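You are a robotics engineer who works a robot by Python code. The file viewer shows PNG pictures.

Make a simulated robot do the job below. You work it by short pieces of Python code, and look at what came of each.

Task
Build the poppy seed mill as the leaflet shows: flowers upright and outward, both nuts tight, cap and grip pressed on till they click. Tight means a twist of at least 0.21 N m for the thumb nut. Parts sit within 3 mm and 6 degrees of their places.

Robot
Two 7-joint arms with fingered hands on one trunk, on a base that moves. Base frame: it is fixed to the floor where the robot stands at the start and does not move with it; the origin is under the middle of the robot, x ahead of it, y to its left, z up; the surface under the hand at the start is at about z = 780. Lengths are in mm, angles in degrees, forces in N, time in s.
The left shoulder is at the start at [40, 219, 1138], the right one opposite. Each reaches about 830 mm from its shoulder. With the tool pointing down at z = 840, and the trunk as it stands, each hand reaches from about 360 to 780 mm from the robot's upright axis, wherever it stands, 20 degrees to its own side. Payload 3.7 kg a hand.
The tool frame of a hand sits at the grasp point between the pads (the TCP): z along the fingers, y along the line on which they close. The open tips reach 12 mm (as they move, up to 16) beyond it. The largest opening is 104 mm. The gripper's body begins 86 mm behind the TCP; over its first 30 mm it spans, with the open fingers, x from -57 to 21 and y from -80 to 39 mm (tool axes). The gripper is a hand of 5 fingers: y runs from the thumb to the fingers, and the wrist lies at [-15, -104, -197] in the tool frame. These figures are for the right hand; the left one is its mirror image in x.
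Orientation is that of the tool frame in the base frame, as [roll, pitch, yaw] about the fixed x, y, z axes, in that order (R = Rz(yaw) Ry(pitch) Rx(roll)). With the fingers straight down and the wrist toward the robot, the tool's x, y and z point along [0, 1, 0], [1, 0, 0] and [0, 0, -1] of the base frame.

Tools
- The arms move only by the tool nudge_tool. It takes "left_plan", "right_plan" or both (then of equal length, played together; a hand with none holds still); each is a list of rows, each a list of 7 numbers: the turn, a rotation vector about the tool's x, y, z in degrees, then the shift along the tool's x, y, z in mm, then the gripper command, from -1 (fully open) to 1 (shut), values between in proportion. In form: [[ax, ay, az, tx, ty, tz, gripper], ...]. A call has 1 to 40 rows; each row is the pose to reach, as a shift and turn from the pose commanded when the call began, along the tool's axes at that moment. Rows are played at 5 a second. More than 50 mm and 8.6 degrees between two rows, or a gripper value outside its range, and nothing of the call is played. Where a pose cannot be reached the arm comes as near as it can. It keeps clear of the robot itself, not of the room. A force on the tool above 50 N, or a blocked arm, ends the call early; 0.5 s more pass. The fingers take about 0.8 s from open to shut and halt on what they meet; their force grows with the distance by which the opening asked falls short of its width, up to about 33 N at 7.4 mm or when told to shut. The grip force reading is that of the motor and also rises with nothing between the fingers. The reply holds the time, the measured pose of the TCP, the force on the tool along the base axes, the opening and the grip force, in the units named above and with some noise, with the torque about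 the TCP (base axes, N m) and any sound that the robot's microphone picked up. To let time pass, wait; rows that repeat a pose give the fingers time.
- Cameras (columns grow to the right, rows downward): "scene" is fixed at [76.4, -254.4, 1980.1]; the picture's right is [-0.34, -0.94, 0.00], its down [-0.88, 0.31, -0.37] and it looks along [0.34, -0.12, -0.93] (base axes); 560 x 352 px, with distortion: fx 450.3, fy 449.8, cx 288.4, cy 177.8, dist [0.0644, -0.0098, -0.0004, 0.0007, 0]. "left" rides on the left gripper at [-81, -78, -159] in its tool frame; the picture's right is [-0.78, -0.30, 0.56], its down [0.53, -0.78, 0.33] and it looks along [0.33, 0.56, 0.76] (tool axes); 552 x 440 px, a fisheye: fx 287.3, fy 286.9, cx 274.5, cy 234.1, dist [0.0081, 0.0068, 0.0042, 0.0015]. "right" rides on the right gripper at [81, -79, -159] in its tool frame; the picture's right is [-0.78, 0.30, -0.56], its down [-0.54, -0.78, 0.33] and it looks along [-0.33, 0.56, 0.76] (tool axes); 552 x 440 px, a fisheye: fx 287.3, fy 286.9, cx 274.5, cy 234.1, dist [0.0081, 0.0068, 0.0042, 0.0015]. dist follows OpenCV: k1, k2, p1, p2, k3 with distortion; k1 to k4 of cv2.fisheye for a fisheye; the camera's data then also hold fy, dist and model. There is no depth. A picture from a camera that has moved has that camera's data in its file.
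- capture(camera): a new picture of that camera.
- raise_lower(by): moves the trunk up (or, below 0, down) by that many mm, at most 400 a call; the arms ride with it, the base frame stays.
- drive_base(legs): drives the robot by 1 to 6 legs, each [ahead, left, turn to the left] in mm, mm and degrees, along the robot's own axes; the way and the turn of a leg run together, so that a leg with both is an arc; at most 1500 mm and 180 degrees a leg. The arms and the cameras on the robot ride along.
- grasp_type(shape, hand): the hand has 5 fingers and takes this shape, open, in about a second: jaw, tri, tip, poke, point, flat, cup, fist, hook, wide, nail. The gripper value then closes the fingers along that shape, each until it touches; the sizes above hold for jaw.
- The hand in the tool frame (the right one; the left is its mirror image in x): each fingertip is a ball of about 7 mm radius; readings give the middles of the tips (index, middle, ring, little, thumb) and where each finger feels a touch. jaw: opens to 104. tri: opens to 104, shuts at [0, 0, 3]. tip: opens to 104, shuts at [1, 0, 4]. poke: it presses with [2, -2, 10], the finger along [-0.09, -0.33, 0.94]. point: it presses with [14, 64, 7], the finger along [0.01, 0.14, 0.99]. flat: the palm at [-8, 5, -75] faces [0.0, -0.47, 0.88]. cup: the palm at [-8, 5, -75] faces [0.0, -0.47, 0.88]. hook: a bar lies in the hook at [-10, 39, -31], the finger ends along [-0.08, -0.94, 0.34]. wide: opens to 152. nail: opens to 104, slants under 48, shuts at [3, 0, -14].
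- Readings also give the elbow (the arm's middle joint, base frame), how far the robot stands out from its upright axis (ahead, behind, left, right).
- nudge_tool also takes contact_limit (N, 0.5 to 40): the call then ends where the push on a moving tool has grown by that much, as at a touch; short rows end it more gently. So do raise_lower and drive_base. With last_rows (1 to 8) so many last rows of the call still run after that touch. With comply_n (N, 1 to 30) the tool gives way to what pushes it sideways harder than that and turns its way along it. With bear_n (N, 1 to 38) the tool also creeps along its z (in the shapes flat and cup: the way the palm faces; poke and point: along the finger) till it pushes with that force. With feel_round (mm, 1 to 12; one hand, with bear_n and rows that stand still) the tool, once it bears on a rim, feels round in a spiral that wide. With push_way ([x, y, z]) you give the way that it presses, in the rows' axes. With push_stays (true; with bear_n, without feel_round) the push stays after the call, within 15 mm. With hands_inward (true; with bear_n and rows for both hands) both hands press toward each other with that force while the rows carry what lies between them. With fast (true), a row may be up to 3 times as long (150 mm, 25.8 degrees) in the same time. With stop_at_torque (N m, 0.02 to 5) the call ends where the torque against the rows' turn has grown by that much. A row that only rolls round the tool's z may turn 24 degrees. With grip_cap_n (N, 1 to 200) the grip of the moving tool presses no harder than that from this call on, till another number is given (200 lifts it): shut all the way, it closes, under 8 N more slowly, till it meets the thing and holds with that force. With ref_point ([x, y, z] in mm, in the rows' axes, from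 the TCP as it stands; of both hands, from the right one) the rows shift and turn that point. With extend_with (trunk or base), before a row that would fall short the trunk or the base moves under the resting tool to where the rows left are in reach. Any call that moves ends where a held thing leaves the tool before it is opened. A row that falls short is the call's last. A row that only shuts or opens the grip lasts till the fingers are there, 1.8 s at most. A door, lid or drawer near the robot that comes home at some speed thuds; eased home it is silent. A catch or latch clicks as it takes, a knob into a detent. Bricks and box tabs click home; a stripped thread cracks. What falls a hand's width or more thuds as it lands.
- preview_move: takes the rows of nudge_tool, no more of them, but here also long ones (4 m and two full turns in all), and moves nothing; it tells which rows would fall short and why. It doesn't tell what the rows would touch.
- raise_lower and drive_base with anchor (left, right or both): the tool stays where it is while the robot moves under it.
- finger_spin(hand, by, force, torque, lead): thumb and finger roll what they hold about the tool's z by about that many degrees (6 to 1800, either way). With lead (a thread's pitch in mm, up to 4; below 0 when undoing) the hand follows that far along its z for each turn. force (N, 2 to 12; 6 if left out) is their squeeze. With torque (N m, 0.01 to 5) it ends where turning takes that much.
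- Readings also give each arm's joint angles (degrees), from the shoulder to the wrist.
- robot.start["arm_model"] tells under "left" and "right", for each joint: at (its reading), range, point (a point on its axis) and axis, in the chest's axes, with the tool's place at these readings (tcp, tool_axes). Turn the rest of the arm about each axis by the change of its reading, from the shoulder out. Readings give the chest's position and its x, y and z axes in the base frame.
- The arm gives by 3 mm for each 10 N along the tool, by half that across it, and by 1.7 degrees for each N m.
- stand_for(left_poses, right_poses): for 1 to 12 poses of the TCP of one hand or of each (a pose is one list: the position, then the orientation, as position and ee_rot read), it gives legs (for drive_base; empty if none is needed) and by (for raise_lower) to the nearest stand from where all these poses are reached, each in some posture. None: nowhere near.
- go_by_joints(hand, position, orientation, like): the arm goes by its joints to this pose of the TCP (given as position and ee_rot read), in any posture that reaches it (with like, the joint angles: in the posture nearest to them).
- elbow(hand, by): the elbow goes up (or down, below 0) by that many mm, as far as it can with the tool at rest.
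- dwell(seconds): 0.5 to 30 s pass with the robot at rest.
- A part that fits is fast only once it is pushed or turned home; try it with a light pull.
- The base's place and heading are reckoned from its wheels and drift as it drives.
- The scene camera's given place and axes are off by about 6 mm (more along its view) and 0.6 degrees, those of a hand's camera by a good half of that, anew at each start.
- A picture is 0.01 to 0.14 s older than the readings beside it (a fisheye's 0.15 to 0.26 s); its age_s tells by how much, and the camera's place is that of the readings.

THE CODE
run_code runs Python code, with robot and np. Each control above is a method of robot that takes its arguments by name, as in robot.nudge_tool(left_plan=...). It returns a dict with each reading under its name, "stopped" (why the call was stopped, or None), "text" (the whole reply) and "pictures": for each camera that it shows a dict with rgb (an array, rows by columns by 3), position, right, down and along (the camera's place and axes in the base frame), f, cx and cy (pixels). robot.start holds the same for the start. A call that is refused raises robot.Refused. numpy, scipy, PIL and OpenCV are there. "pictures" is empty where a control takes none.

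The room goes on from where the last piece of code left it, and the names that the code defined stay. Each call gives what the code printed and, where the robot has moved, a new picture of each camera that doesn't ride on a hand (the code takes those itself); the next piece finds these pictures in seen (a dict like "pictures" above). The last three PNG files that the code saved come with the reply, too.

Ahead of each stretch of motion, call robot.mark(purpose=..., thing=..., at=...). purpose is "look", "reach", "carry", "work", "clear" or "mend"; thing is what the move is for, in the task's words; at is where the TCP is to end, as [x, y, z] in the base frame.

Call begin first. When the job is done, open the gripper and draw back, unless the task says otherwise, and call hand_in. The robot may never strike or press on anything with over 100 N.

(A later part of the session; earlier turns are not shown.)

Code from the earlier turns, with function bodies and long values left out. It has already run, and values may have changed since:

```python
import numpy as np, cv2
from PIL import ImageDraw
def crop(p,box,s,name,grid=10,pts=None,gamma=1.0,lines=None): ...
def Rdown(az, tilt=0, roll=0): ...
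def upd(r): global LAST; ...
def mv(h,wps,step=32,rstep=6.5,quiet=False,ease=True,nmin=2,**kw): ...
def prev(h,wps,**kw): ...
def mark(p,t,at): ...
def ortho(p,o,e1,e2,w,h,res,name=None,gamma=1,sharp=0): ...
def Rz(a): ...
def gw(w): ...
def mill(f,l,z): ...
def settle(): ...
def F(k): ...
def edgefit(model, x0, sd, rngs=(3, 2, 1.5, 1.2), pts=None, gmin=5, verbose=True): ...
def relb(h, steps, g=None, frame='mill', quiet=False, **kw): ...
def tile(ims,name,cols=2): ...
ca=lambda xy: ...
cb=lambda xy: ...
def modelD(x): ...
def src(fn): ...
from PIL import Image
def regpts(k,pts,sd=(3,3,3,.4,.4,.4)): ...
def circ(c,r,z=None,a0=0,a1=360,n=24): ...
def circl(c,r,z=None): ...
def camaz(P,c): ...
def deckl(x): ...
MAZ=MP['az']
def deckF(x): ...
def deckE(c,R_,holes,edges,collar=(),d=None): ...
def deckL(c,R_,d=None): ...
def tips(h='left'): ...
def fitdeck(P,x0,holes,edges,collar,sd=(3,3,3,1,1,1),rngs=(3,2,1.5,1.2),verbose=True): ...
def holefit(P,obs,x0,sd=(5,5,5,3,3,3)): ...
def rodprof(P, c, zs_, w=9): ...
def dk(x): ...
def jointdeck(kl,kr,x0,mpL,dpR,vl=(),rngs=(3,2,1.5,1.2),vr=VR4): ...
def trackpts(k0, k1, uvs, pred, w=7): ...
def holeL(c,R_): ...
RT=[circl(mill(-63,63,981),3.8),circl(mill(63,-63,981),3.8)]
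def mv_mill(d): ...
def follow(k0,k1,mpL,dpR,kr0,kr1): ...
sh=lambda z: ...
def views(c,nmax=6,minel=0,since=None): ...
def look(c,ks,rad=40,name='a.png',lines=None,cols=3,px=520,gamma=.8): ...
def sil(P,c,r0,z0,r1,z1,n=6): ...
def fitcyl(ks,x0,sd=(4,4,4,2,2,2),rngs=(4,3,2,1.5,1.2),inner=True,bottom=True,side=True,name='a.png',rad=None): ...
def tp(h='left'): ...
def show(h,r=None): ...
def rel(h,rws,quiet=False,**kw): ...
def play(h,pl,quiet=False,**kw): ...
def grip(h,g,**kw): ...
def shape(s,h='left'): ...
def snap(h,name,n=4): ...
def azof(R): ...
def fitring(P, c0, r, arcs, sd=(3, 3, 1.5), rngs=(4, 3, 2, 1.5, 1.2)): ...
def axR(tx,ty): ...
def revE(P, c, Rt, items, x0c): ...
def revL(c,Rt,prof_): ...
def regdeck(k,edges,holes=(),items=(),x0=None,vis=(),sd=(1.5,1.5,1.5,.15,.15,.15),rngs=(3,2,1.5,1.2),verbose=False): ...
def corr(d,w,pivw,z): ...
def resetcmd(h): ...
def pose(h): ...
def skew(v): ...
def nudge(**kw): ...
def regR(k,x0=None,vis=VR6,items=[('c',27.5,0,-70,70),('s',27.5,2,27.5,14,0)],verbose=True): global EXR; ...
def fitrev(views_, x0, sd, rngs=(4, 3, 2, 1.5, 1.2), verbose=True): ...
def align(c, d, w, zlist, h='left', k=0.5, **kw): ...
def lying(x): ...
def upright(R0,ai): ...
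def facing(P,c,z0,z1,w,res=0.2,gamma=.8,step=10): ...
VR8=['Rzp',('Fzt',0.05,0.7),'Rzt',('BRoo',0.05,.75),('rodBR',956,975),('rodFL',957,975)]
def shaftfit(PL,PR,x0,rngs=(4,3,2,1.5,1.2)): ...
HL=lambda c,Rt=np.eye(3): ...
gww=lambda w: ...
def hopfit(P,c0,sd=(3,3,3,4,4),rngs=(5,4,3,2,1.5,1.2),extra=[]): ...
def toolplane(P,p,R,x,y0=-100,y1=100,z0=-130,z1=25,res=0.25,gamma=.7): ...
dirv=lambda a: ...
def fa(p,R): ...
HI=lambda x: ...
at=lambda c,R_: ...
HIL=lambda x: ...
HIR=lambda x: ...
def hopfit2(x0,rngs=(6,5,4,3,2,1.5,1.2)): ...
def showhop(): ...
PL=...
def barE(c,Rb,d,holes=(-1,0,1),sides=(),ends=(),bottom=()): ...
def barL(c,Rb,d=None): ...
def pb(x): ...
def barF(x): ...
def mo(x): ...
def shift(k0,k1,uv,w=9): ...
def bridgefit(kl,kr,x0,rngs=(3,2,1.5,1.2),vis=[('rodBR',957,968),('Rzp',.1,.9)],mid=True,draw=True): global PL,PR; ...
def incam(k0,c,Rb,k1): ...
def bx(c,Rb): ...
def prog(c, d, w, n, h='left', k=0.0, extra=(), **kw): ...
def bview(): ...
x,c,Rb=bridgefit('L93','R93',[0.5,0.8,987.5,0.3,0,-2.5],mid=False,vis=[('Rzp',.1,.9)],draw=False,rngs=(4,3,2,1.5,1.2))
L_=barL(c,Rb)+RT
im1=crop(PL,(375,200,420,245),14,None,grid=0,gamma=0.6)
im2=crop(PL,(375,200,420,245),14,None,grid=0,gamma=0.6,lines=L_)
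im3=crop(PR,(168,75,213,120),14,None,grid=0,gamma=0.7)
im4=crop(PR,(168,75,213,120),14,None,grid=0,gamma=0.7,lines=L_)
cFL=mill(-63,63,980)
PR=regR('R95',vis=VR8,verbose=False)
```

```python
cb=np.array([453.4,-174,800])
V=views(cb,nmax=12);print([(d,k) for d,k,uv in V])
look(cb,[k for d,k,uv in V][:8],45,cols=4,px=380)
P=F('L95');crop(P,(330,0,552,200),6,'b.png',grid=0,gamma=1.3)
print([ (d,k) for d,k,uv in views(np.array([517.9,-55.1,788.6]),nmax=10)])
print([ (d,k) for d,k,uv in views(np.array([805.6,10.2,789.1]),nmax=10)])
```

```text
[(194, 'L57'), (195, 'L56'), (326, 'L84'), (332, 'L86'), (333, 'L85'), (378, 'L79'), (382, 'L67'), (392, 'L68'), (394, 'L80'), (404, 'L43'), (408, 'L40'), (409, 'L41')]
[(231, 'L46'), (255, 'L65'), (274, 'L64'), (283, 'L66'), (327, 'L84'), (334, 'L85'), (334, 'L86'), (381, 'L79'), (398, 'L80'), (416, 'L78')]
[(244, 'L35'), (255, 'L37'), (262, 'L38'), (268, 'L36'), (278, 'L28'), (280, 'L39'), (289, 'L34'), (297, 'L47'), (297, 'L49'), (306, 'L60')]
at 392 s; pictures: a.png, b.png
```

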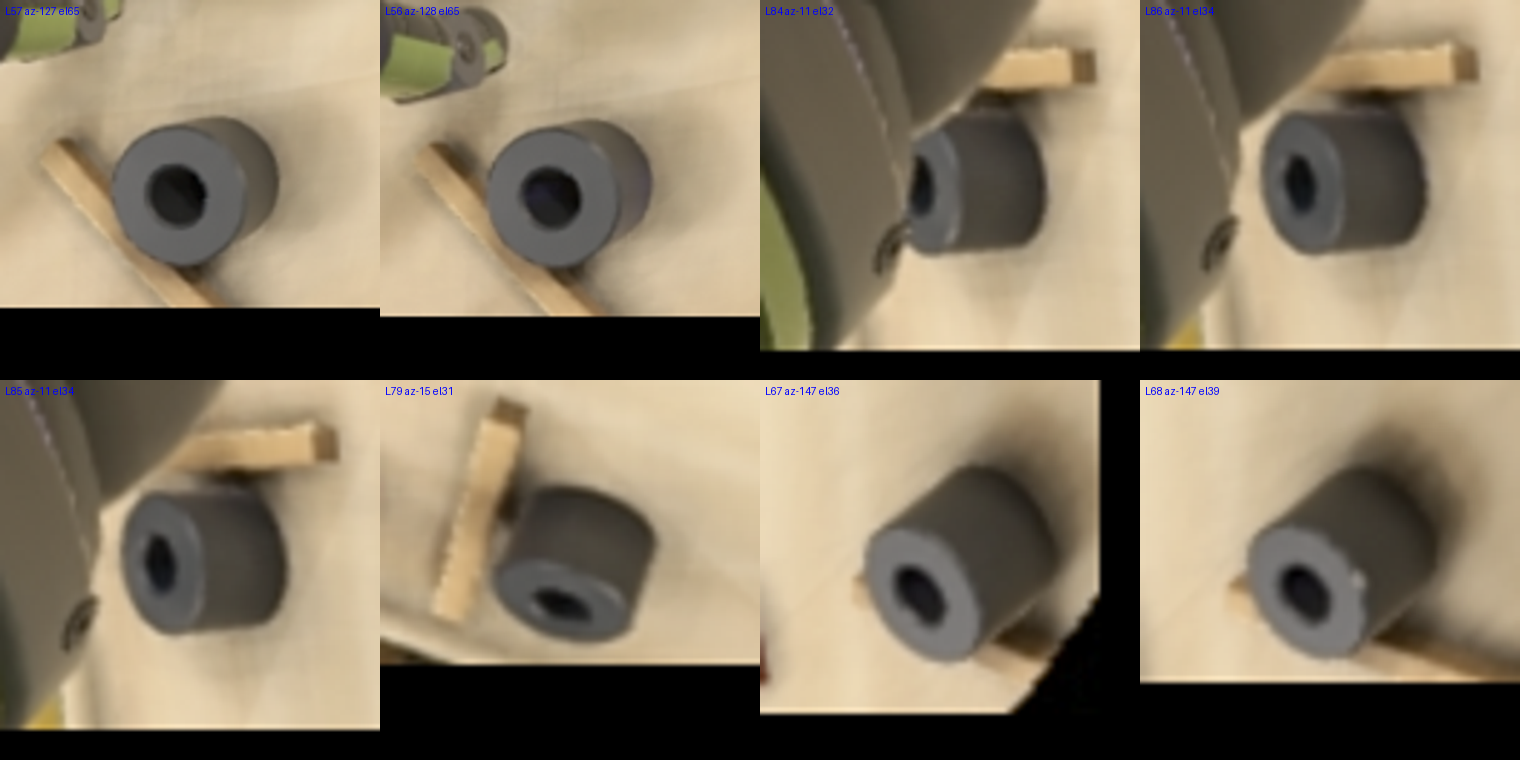

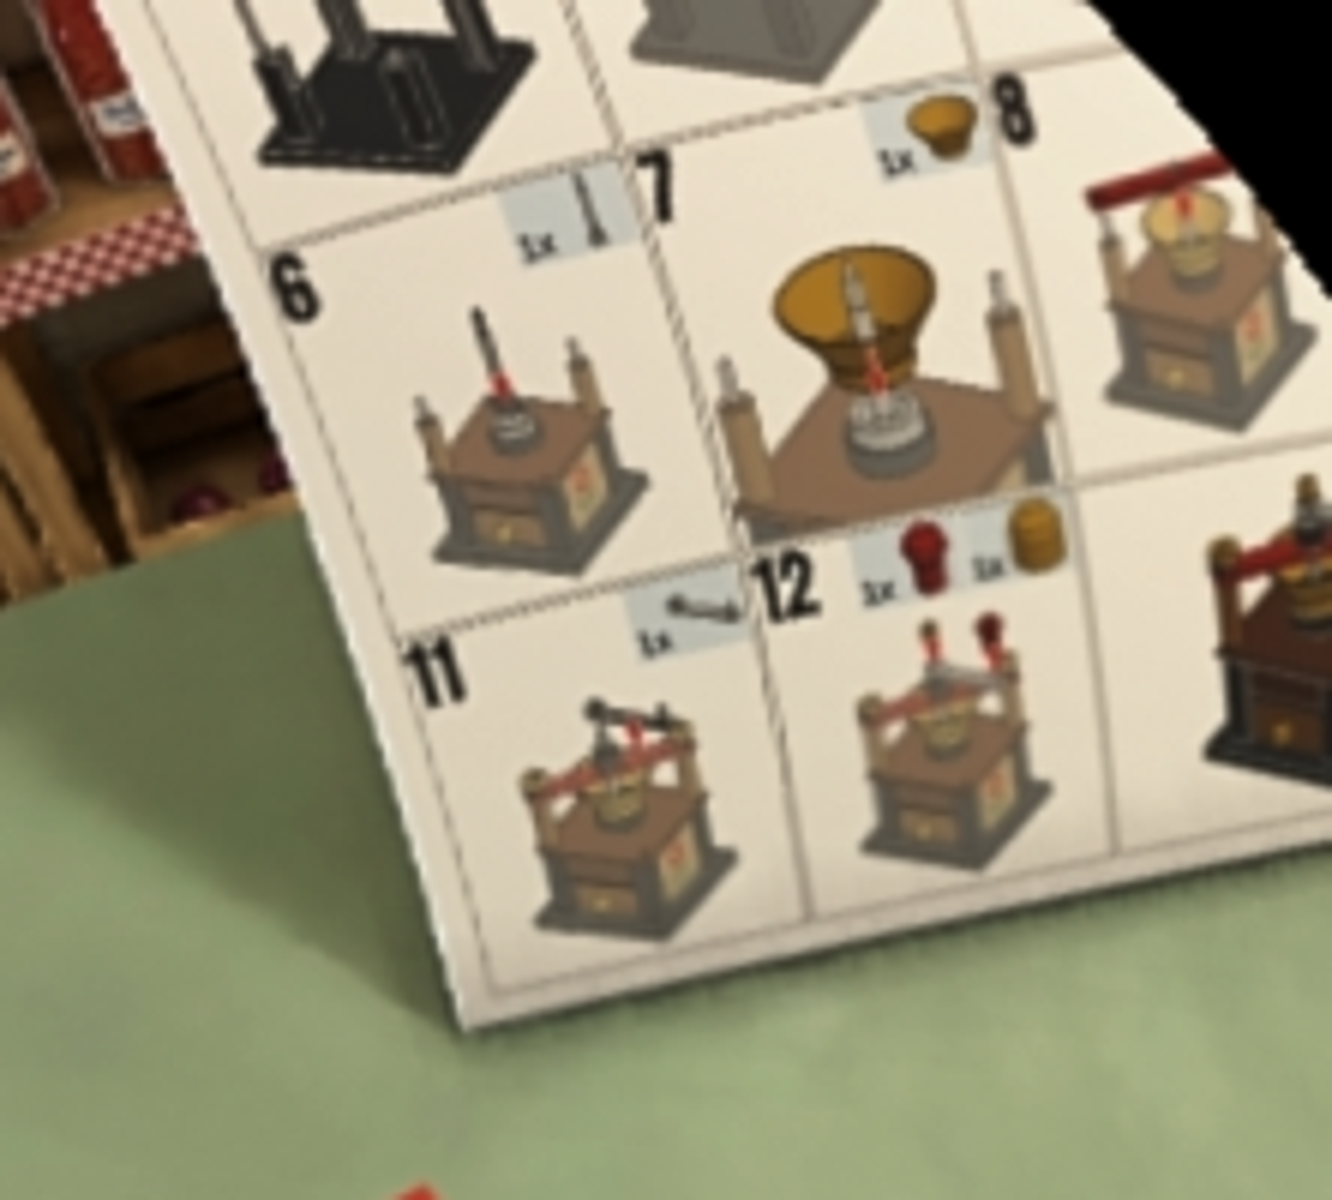

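```python
xb=fitcyl(['L57','L56','L86','L85','L67','L68'],[453.4,-174,810,15.5,6.5,786],sd=(4,4,4,2,2,1))
ims=[]
for k in ['L86','L85','L46','L57']:
    im=Image.fromarray(ortho(F(k),[620,0,790],[0,-1,0],[-1,0,0],320,260,0.45,gamma=.8));d=ImageDraw.Draw(im)
    for X in range(380,620,20):
        for Y in range(-300,0,20):
            u,v=(0-Y)/.45,(620-X)/.45;d.ellipse([u-1,v-1,u+1,v+1],fill=(0,0,255))
            if X%100==0 and Y%100==0: d.text((u,v),'%d,%d'%(X,Y),fill=(0,0,255))
    ims.append(im)
tile(ims,'b.png',2)
```

```text
cyl [ 454.19 -172.95  807.69   15.97    6.53  785.7 ]
at 392 s; pictures: a.png, b.png
```

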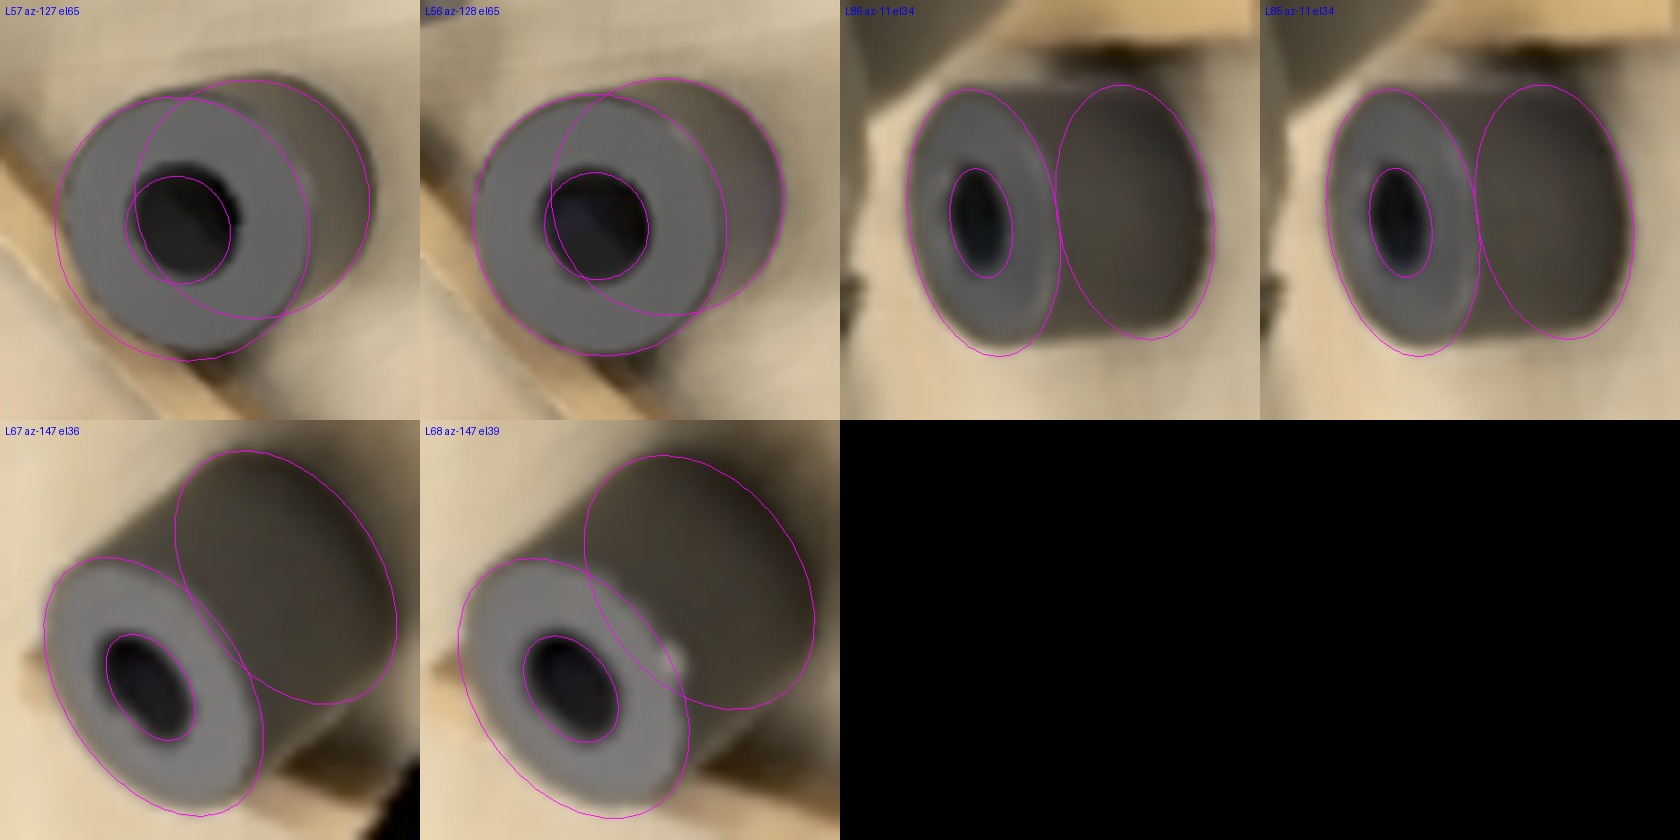

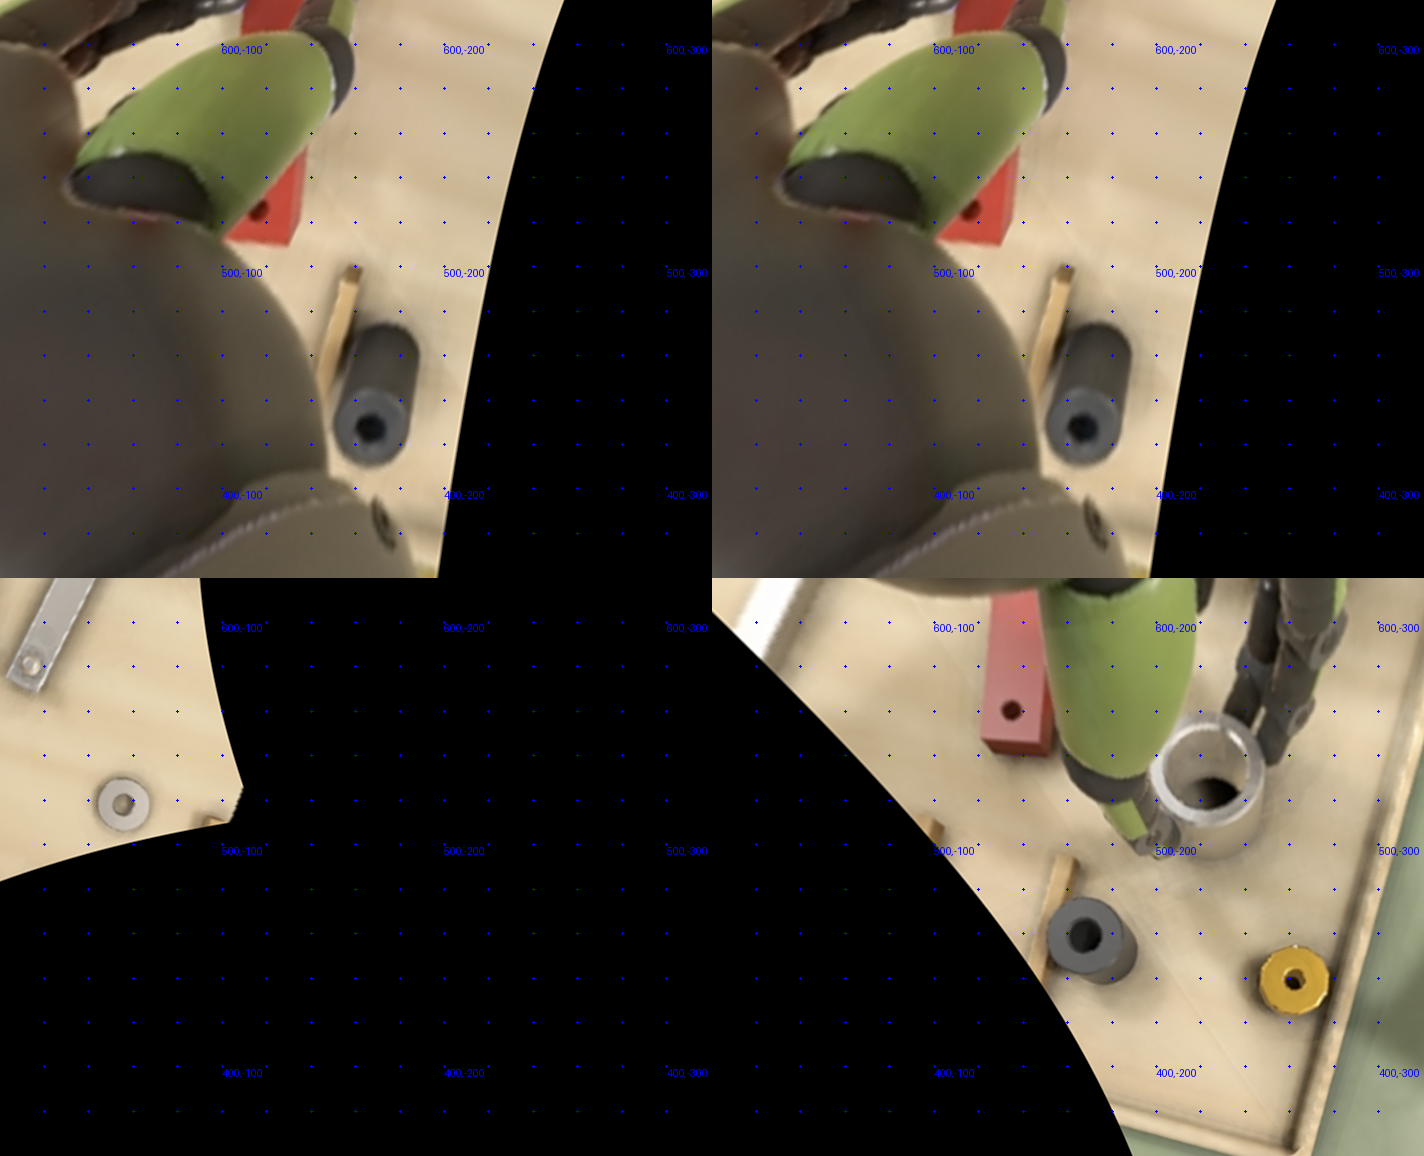

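```python
cg=np.array([462,-112,810.])
V=views(cg,nmax=24);print([(d,k) for d,k,uv in V])
look(cg,[k for d,k,uv in V][:20],55,cols=5,px=300)
tips()
```

```text
[(330, 'L84'), (336, 'L85'), (336, 'L86'), (385, 'L79'), (400, 'L80'), (422, 'L78'), (431, 'L0'), (448, 'L43'), (454, 'L40'), (456, 'L41'), (458, 'L44'), (460, 'L45'), (461, 'L19'), (470, 'L42'), (501, 'R0'), (504, 'L83'), (508, 'L18'), (517, 'L17'), (522, 'L81'), (531, 'L82'), (564, 'L95'), (571, 'L94'), (574, 'L93'), (578, 'L92')]
[[-9.6, 15.4, 4.1], [9.3, 16.5, 3.7], [25.0, -4.7, -65.0], [37.7, -5.1, -70.5], [-0.7, -19.6, 3.1]] [[-10.1, 12.3, 3.4], [9.9, 11.3, 3.8], None, None, [-0.4, -15.0, 3.3]]
at 392 s; pictures: a.png
```

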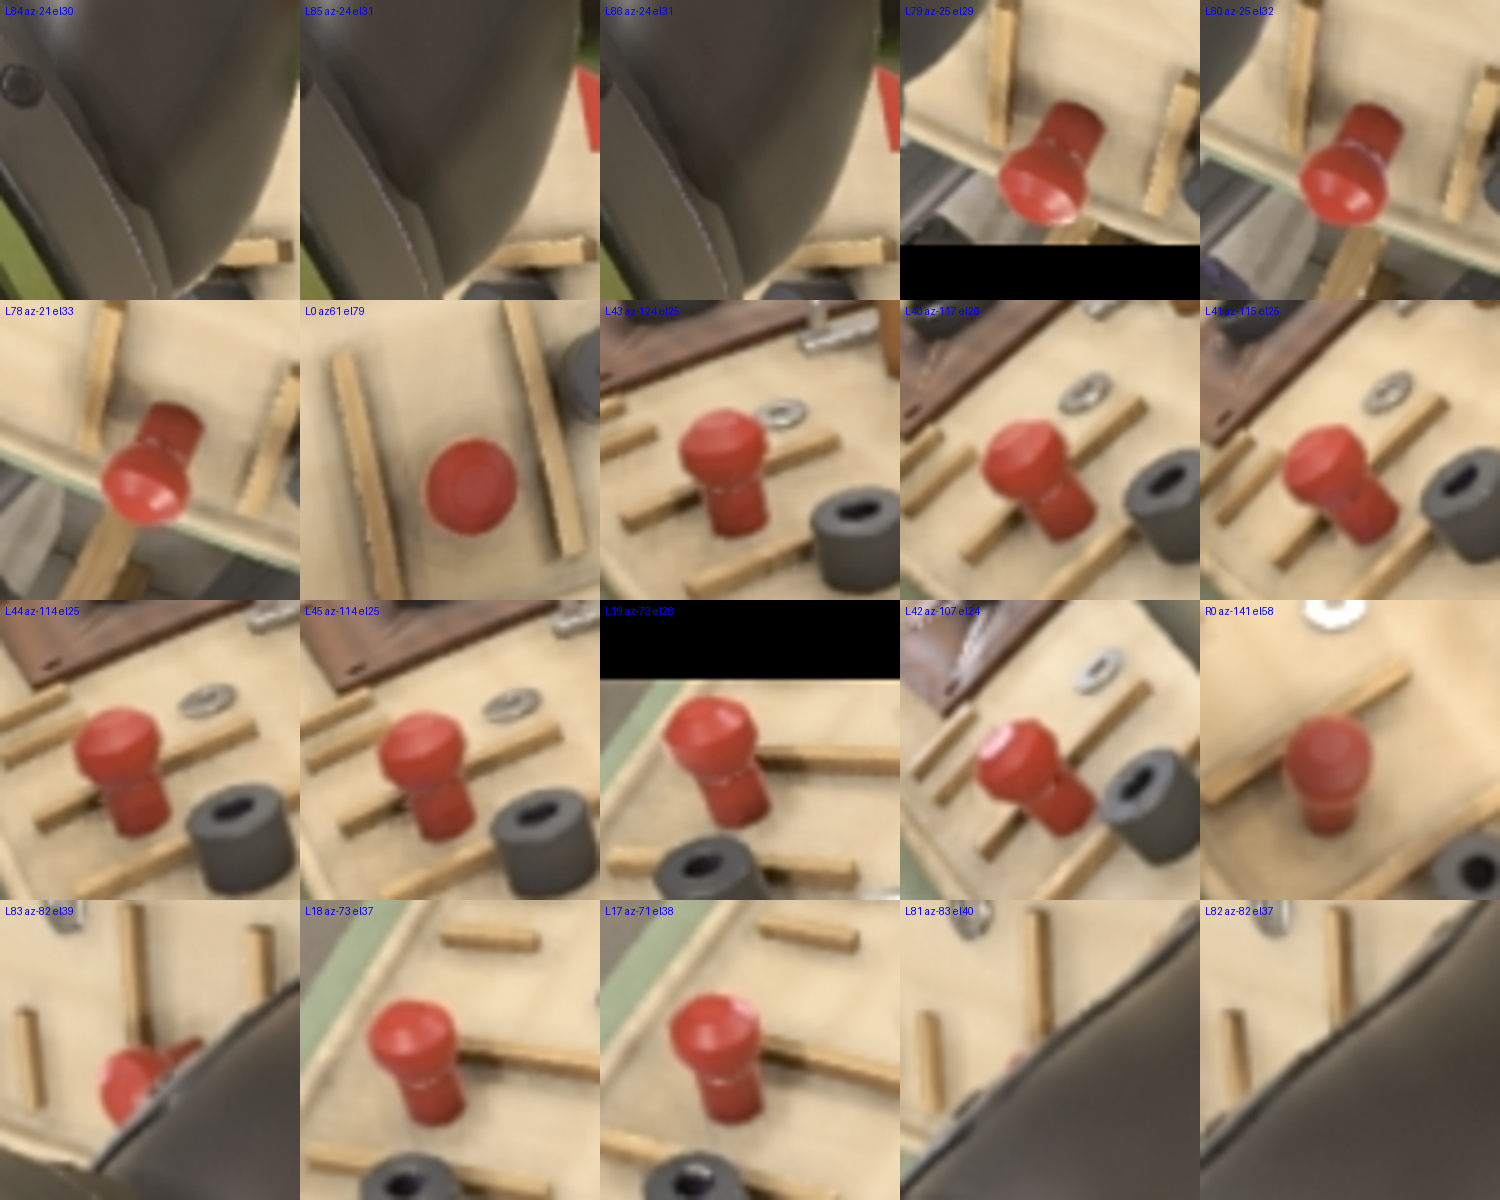

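```python
ks=['L78','L79','L80','L43','L45','L19','L18','L0','R0']
Qs=[F(k) for k in ks]
for Q in Qs: Q['fl']=(Q['rgb'].astype(np.float32)/255)**0.7*255
def mo(x):
    cx,cy,r1,r2,z2,zt,rt=x;E=[]
    for Q,k in zip(Qs,ks):
        it=[('c',r1,786,-60,60),('s',r1,788,r1,800,0)] if k not in('L0',) else []
        it+=[('c',r2,z2,70,110,6),('c',r2,z2,-110,-70,6)] if k not in('L0','R0') else [('c',r2,z2,-170,170,20)]
        if k not in('L0','R0'): it+=[('c',rt,zt,150,210,6)]
        E+=revE(Q,np.array([cx,cy,0]),np.eye(3),it,0)
    return E
xg=edgefit(mo,[455,-118,11,16,823,833,9],[6,6,2,2,4,4,3],rngs=(5,4,3,2,1.5))
Lg=[circl([xg[0],xg[1],786],xg[2]),circl([xg[0],xg[1],808],xg[2]),circl([xg[0],xg[1],xg[4]],xg[3]),circl([xg[0],xg[1],xg[5]],xg[6])]
look([xg[0],xg[1],810],ks,40,lines=Lg,cols=5,px=320)
for az in(-40,-25,-13,0,10): print(az,fa(np.array([454,-173,802.]),Rdown(az)),fa(mill(0,0,980),Rdown(az)))
print(LAST['left_joints'] if 'left_joints' in LAST else [k for k in LAST.keys()])
```

```text
x [ 450.54 -110.73   10.46   15.07  820.84  828.91    7.14] sd [0.14 0.13 0.13 0.13 0.45 1.15 2.1 ]
  edge res ['0.1/0.2/12', '0.4/0.1/8', '0.3/0.1/8', '0.2/0.2/6', '-0.4/0.2/6', '0.0/0.1/6', '-0.2/0.1/12', '0.3/0.1/8', '0.2/0.1/8', '0.3/0.1/6', '0.1/0.6/6', '0.4/0.3/6', '0.3/0.2/12', '0.4/0.1/8', '0.1/0.1/8', '-0.2/0.1/6', '-0.5/0.2/6', '0.1/0.3/6', '0.0/0.3/12', '0.7/0.5/8', '0.6/0.1/8', '0.7/0.3/6', '-0.7/0.3/6', '-0.3/0.2/6', '0.1/0.2/12', '0.4/0.6/8', '0.3/0.3/8', '0.6/0.2/6', '-0.9/0.2/6', '-0.2/0.1/6', '-0.0/0.2/12', '-0.3/0.1/8', '-0.3/0.6/8', '-0.4/0.2/6', '-0.1/0.4/6', '0.0/0.1/6', '0.1/0.2/12', '-0.4/0.0/8', '-0.8/0.5/8', '-0.5/0.2/6', '0.5/0.3/6', '-0.3/0.2/6', '-0.1/0.4/20', '0.0/0.1/12', '0.2/0.2/8', '0.1/0.4/8', '0.4/0.5/20']
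-40 None (39, [100, 16, -105, 87, -117, 76, -90])
-25 (7, [91, 51, -137, 132, -157, 79, -49]) (32, [102, 10, -108, 82, -113, 83, -78])
-13 (13, [89, 47, -134, 130, -149, 85, -39]) (28, [103, 5, -111, 76, -108, 87, -69])
0 (17, [75, 49, -115, 127, -145, 98, -38]) (23, [104, 0, -113, 68, -101, 91, -61])
10 (20, [87, 41, -127, 124, -133, 94, -23]) (19, [104, -4, -116, 61, -95, 94, -56])
['stopped', 'text', 't', 'left_position', 'left_ee_rot', 'left_wrist_force', 'left_mean force', 'left_wrist_torque', 'left_grip_width', 'left_gripper_force', 'left_shape', 'left_fingertips', 'left_touch', 'left_joint angles', 'left_elbow', 'right_position', 'right_ee_rot', 'right_wrist_force', 'right_mean force', 'right_wrist_torque', 'right_grip_width', 'right_gripper_force', 'right_shape', 'right_fingertips', 'right_joint angles', 'right_elbow', 'trunk travel left (down, up)', 'robot x, y, heading', 'stands out', 'chest position', 'chest axes', 'pictures']
at 392 s; pictures: a.png
```

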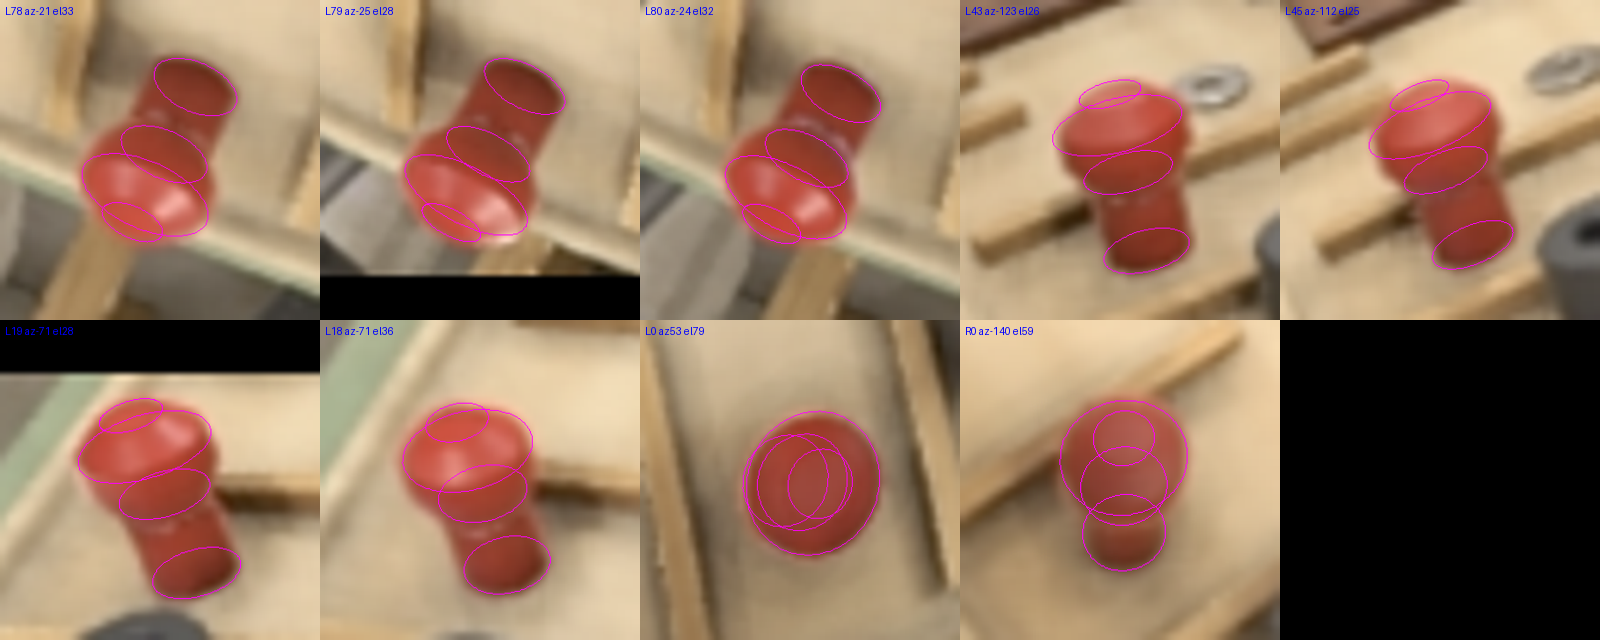

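```python
p,R=pose('left');mark('clear','red bridge',p+[0,0,70])
r=relb('left',[[0,0,0,0,0,0,gw(36)],[0,0,1,0,0,0,gw(42)]])
p,R=pose('left');Rb_=Rdown(-8);B0=np.array([454.2,-173,807.7])
W=[(p+[0,0,35],Rdown(7.5),gw(46)),(p+[0,3,72],Rdown(6),gw(50)),([425,-370,1045],Rdown(2),None),([450,-215,940],Rdown(-6),None),([B0[0],B0[1],865],Rb_,None),([B0[0],B0[1],830],Rb_,None)]
r=prev('left',W)
```

```text
t 393.1 stop  | left [ 411.3 -473.5  968.6] mill [-0.2  2.9] F [-0.2, 0.6, 0.2] T [-0.02, 0.01, 0.04] w 41.7 gf 0.2
19 every row is in reach
left fingertips at the last pose, as now bent (base frame): [[480.0, -185.0, 827.0], [483.0, -168.0, 827.0], [449.0, -147.0, 888.0], [451.0, -135.0, 893.0], [425.0, -168.0, 828.0]]
at 393 s; pictures: scene
```

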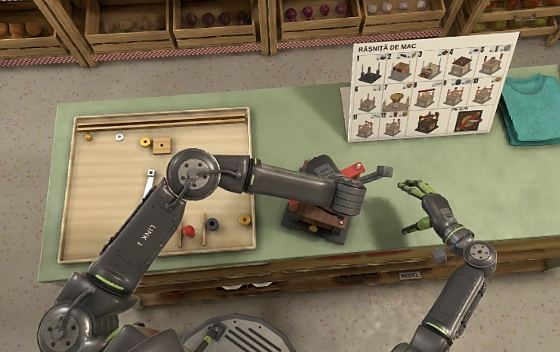

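```python
mark('reach','black bush',[B0[0],B0[1],802.5])
r=mv('left',W);settle();snap('left','L96');snap('right','R96');show('left');tips()
xb=fitcyl(['L96'],[454.2,-173,807.7,16,6.5,785.7],sd=(4,4,.5,.3,.3,.3),name=None)
PR=regR('R96',vis=VR8,verbose=False)
crop(PR,(0,40,230,170),6,'b.png',grid=0,gamma=0.7,lines=barL(mill(0,0,963),Rz(MAZ-45))+RT)
crop(F('L96'),(150,150,450,440),4,'a.png',grid=0,gamma=0.8,lines=[circl(xb[:3],xb[3]),circl(xb[:3],xb[4]),circl(xb[:3],xb[3],xb[5])])
```

```text
t 398.0 stop  | left [ 454.8 -172.6  830.8] mill [-149.8  267.6] F [0.4, -0.5, -0.7] T [-0.01, -0.01, 0.01] w 50.0 gf 0.1
t 398.5 stop  | left [ 454.8 -172.5  830.8] mill [-149.8  267.6] F [0.22, -0.1, 0.35] T [-0.03, 0.0, 0.0] w 50.0 gf 0.1
[[-8.8, 32.2, 4.2], [8.8, 31.9, 3.9], [25.0, -7.3, -55.8], [37.1, -7.6, -62.1], [0.0, -33.2, 2.7]] None
cyl [ 454.83 -172.54  807.53   16.09    6.63  785.77]
at 399 s; pictures: scene, b.png, a.png
```

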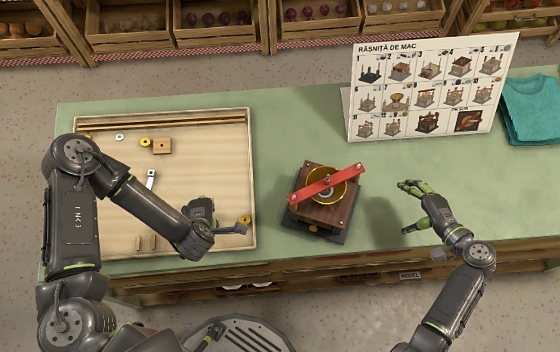

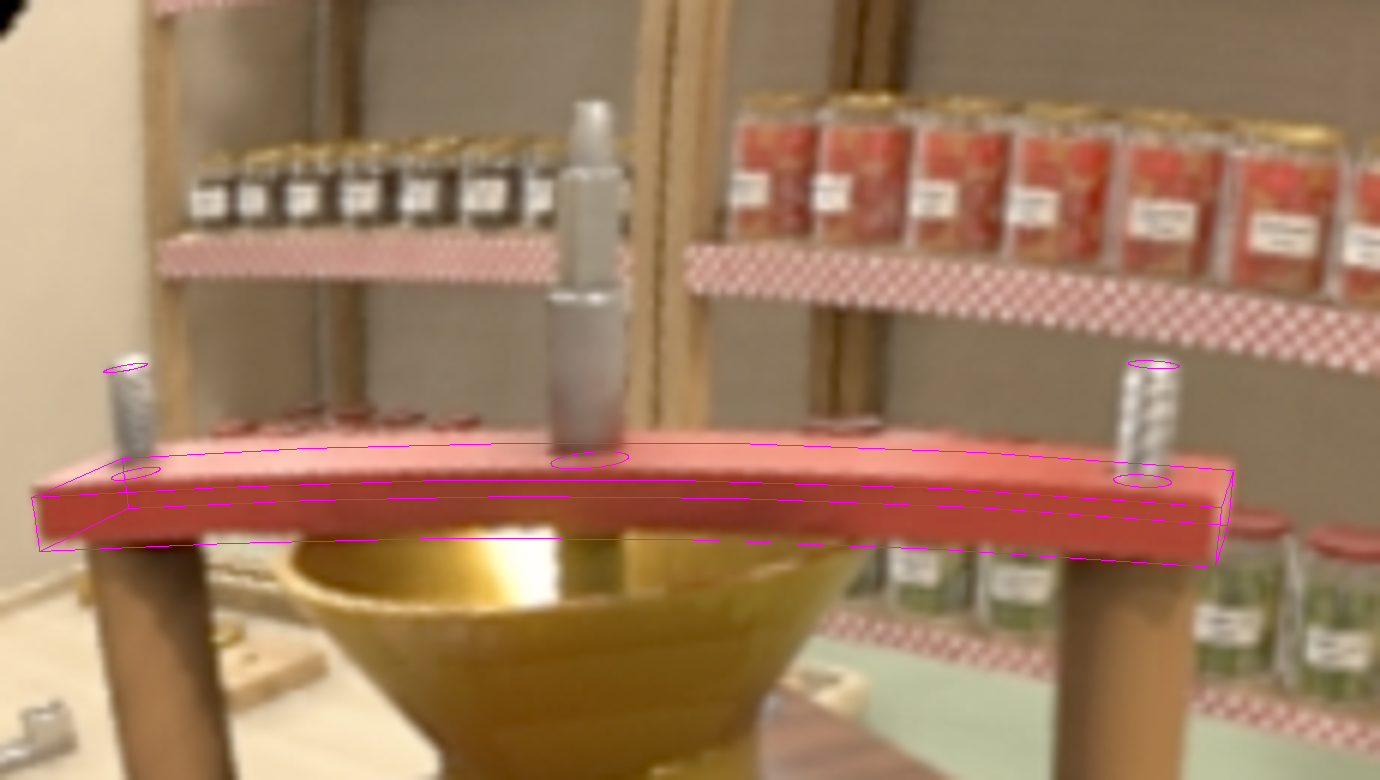

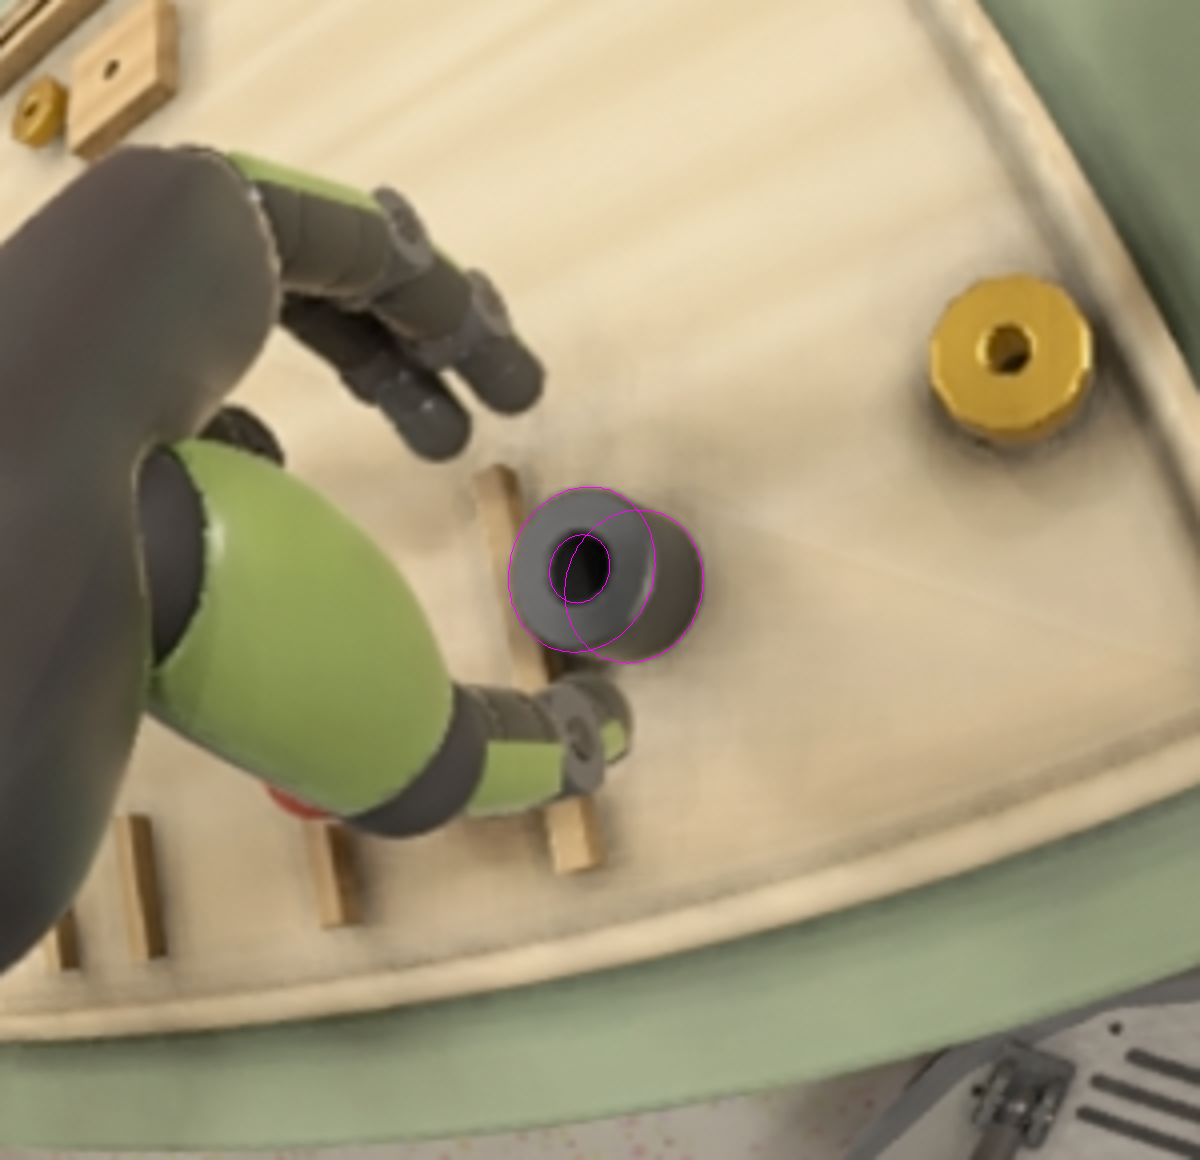

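```python
r=relb('left',[[-0.5,-0.3,z] for z in(-7,-14,-20,-25,-28.3)],frame='base',contact_limit=5)
r=grip('left',1,grip_cap_n=10);tips();show('left')
```

```text
t 400.1 stop  | left [ 453.5 -174.   802. ] mill [-149.9  265.7] F [0.1, -0.3, 0.1] T [0.02, 0.0, -0.01] w 50.0 gf 0.1
t 401.6 stop  | left [ 453.6 -174.1  802.3] mill [-149.8  265.7] F [-0.16, -0.21, 0.11] T [-0.02, 0.01, -0.02] w 23.5 gf 7.2
    left_touch : [[-6.5, 14.0, 4.5], [7.7, 14.4, 4.7], None, None, [-1.0, -15.2, 2.3]]
[[-9.1, 19.2, 4.1], [8.7, 19.5, 3.7], [25.0, -7.3, -55.8], [36.2, -8.4, -63.2], [-0.1, -20.8, 3.0]] [[-6.5, 14.0, 4.5], [7.7, 14.4, 4.7], None, None, [-1.0, -15.2, 2.3]]
t 401.6 stop  | left [ 453.6 -174.1  802.3] mill [-149.8  265.7] F [-0.16, -0.21, 0.11] T [-0.02, 0.01, -0.02] w 23.5 gf 7.2
    left_touch : [[-6.5, 14.0, 4.5], [7.7, 14.4, 4.7], None, None, [-1.0, -15.2, 2.3]]
at 402 s; pictures: scene
```

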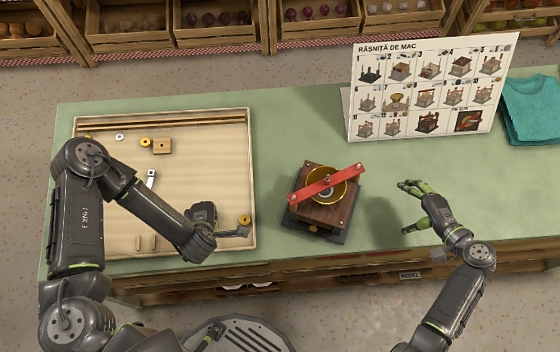

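```python
p,R=pose('left');T_=mill(0.3,0,1042);Rm=Rdown(-15)
mark('carry','black bush',mill(0,0,980))
W=[(p+[0,0,12],None,None),(p+[0,-3,60],None,None),([445,-250,985],Rdown(-10),None),([420,-400,1056],Rdown(-14),None),(T_+[0,0,10],Rm,None),(T_,Rm,None)]
r=mv('left',W,step=28);settle();snap('left','L97');snap('right','R97');show('left');tips()
PR=regR('R97',vis=VR8,verbose=False)
crop(PR,(40,0,170,110),8,'b.png',grid=0,gamma=0.7)
crop(F('L97'),(170,170,450,400),5,'a.png',grid=0,gamma=0.8,lines=barL(mill(0,0,964),Rz(MAZ-45))+RT)
```

```text
t 406.6 stop  | left [ 409.2 -476.1 1043. ] mill [-0.2 -0.4] F [0.1, -0.6, -0.4] T [0.0, 0.03, 0.0] w 23.5 gf 10.0
    left_touch : [[-8.4, 13.9, 3.8], [6.9, 12.8, 3.5], None, None, [-1.9, -15.1, 2.5]]
t 407.1 stop  | left [ 409.1 -476.1 1043. ] mill [-0.3 -0.5] F [0.15, 0.46, -0.76] T [0.03, -0.02, 0.0] w 23.5 gf 10.0
    left_touch : [[-7.3, 13.9, 3.8], [6.6, 12.0, 4.2], None, None, [-1.8, -15.3, 2.6]]
[[-9.1, 19.2, 4.1], [8.6, 16.2, 3.6], [25.8, -4.0, -66.2], [37.7, -5.9, -70.4], [0.3, -20.1, 2.4]] [[-7.3, 13.9, 3.8], [6.6, 12.0, 4.2], None, None, [-1.8, -15.3, 2.6]]
at 407 s; pictures: scene, b.png, a.png
```

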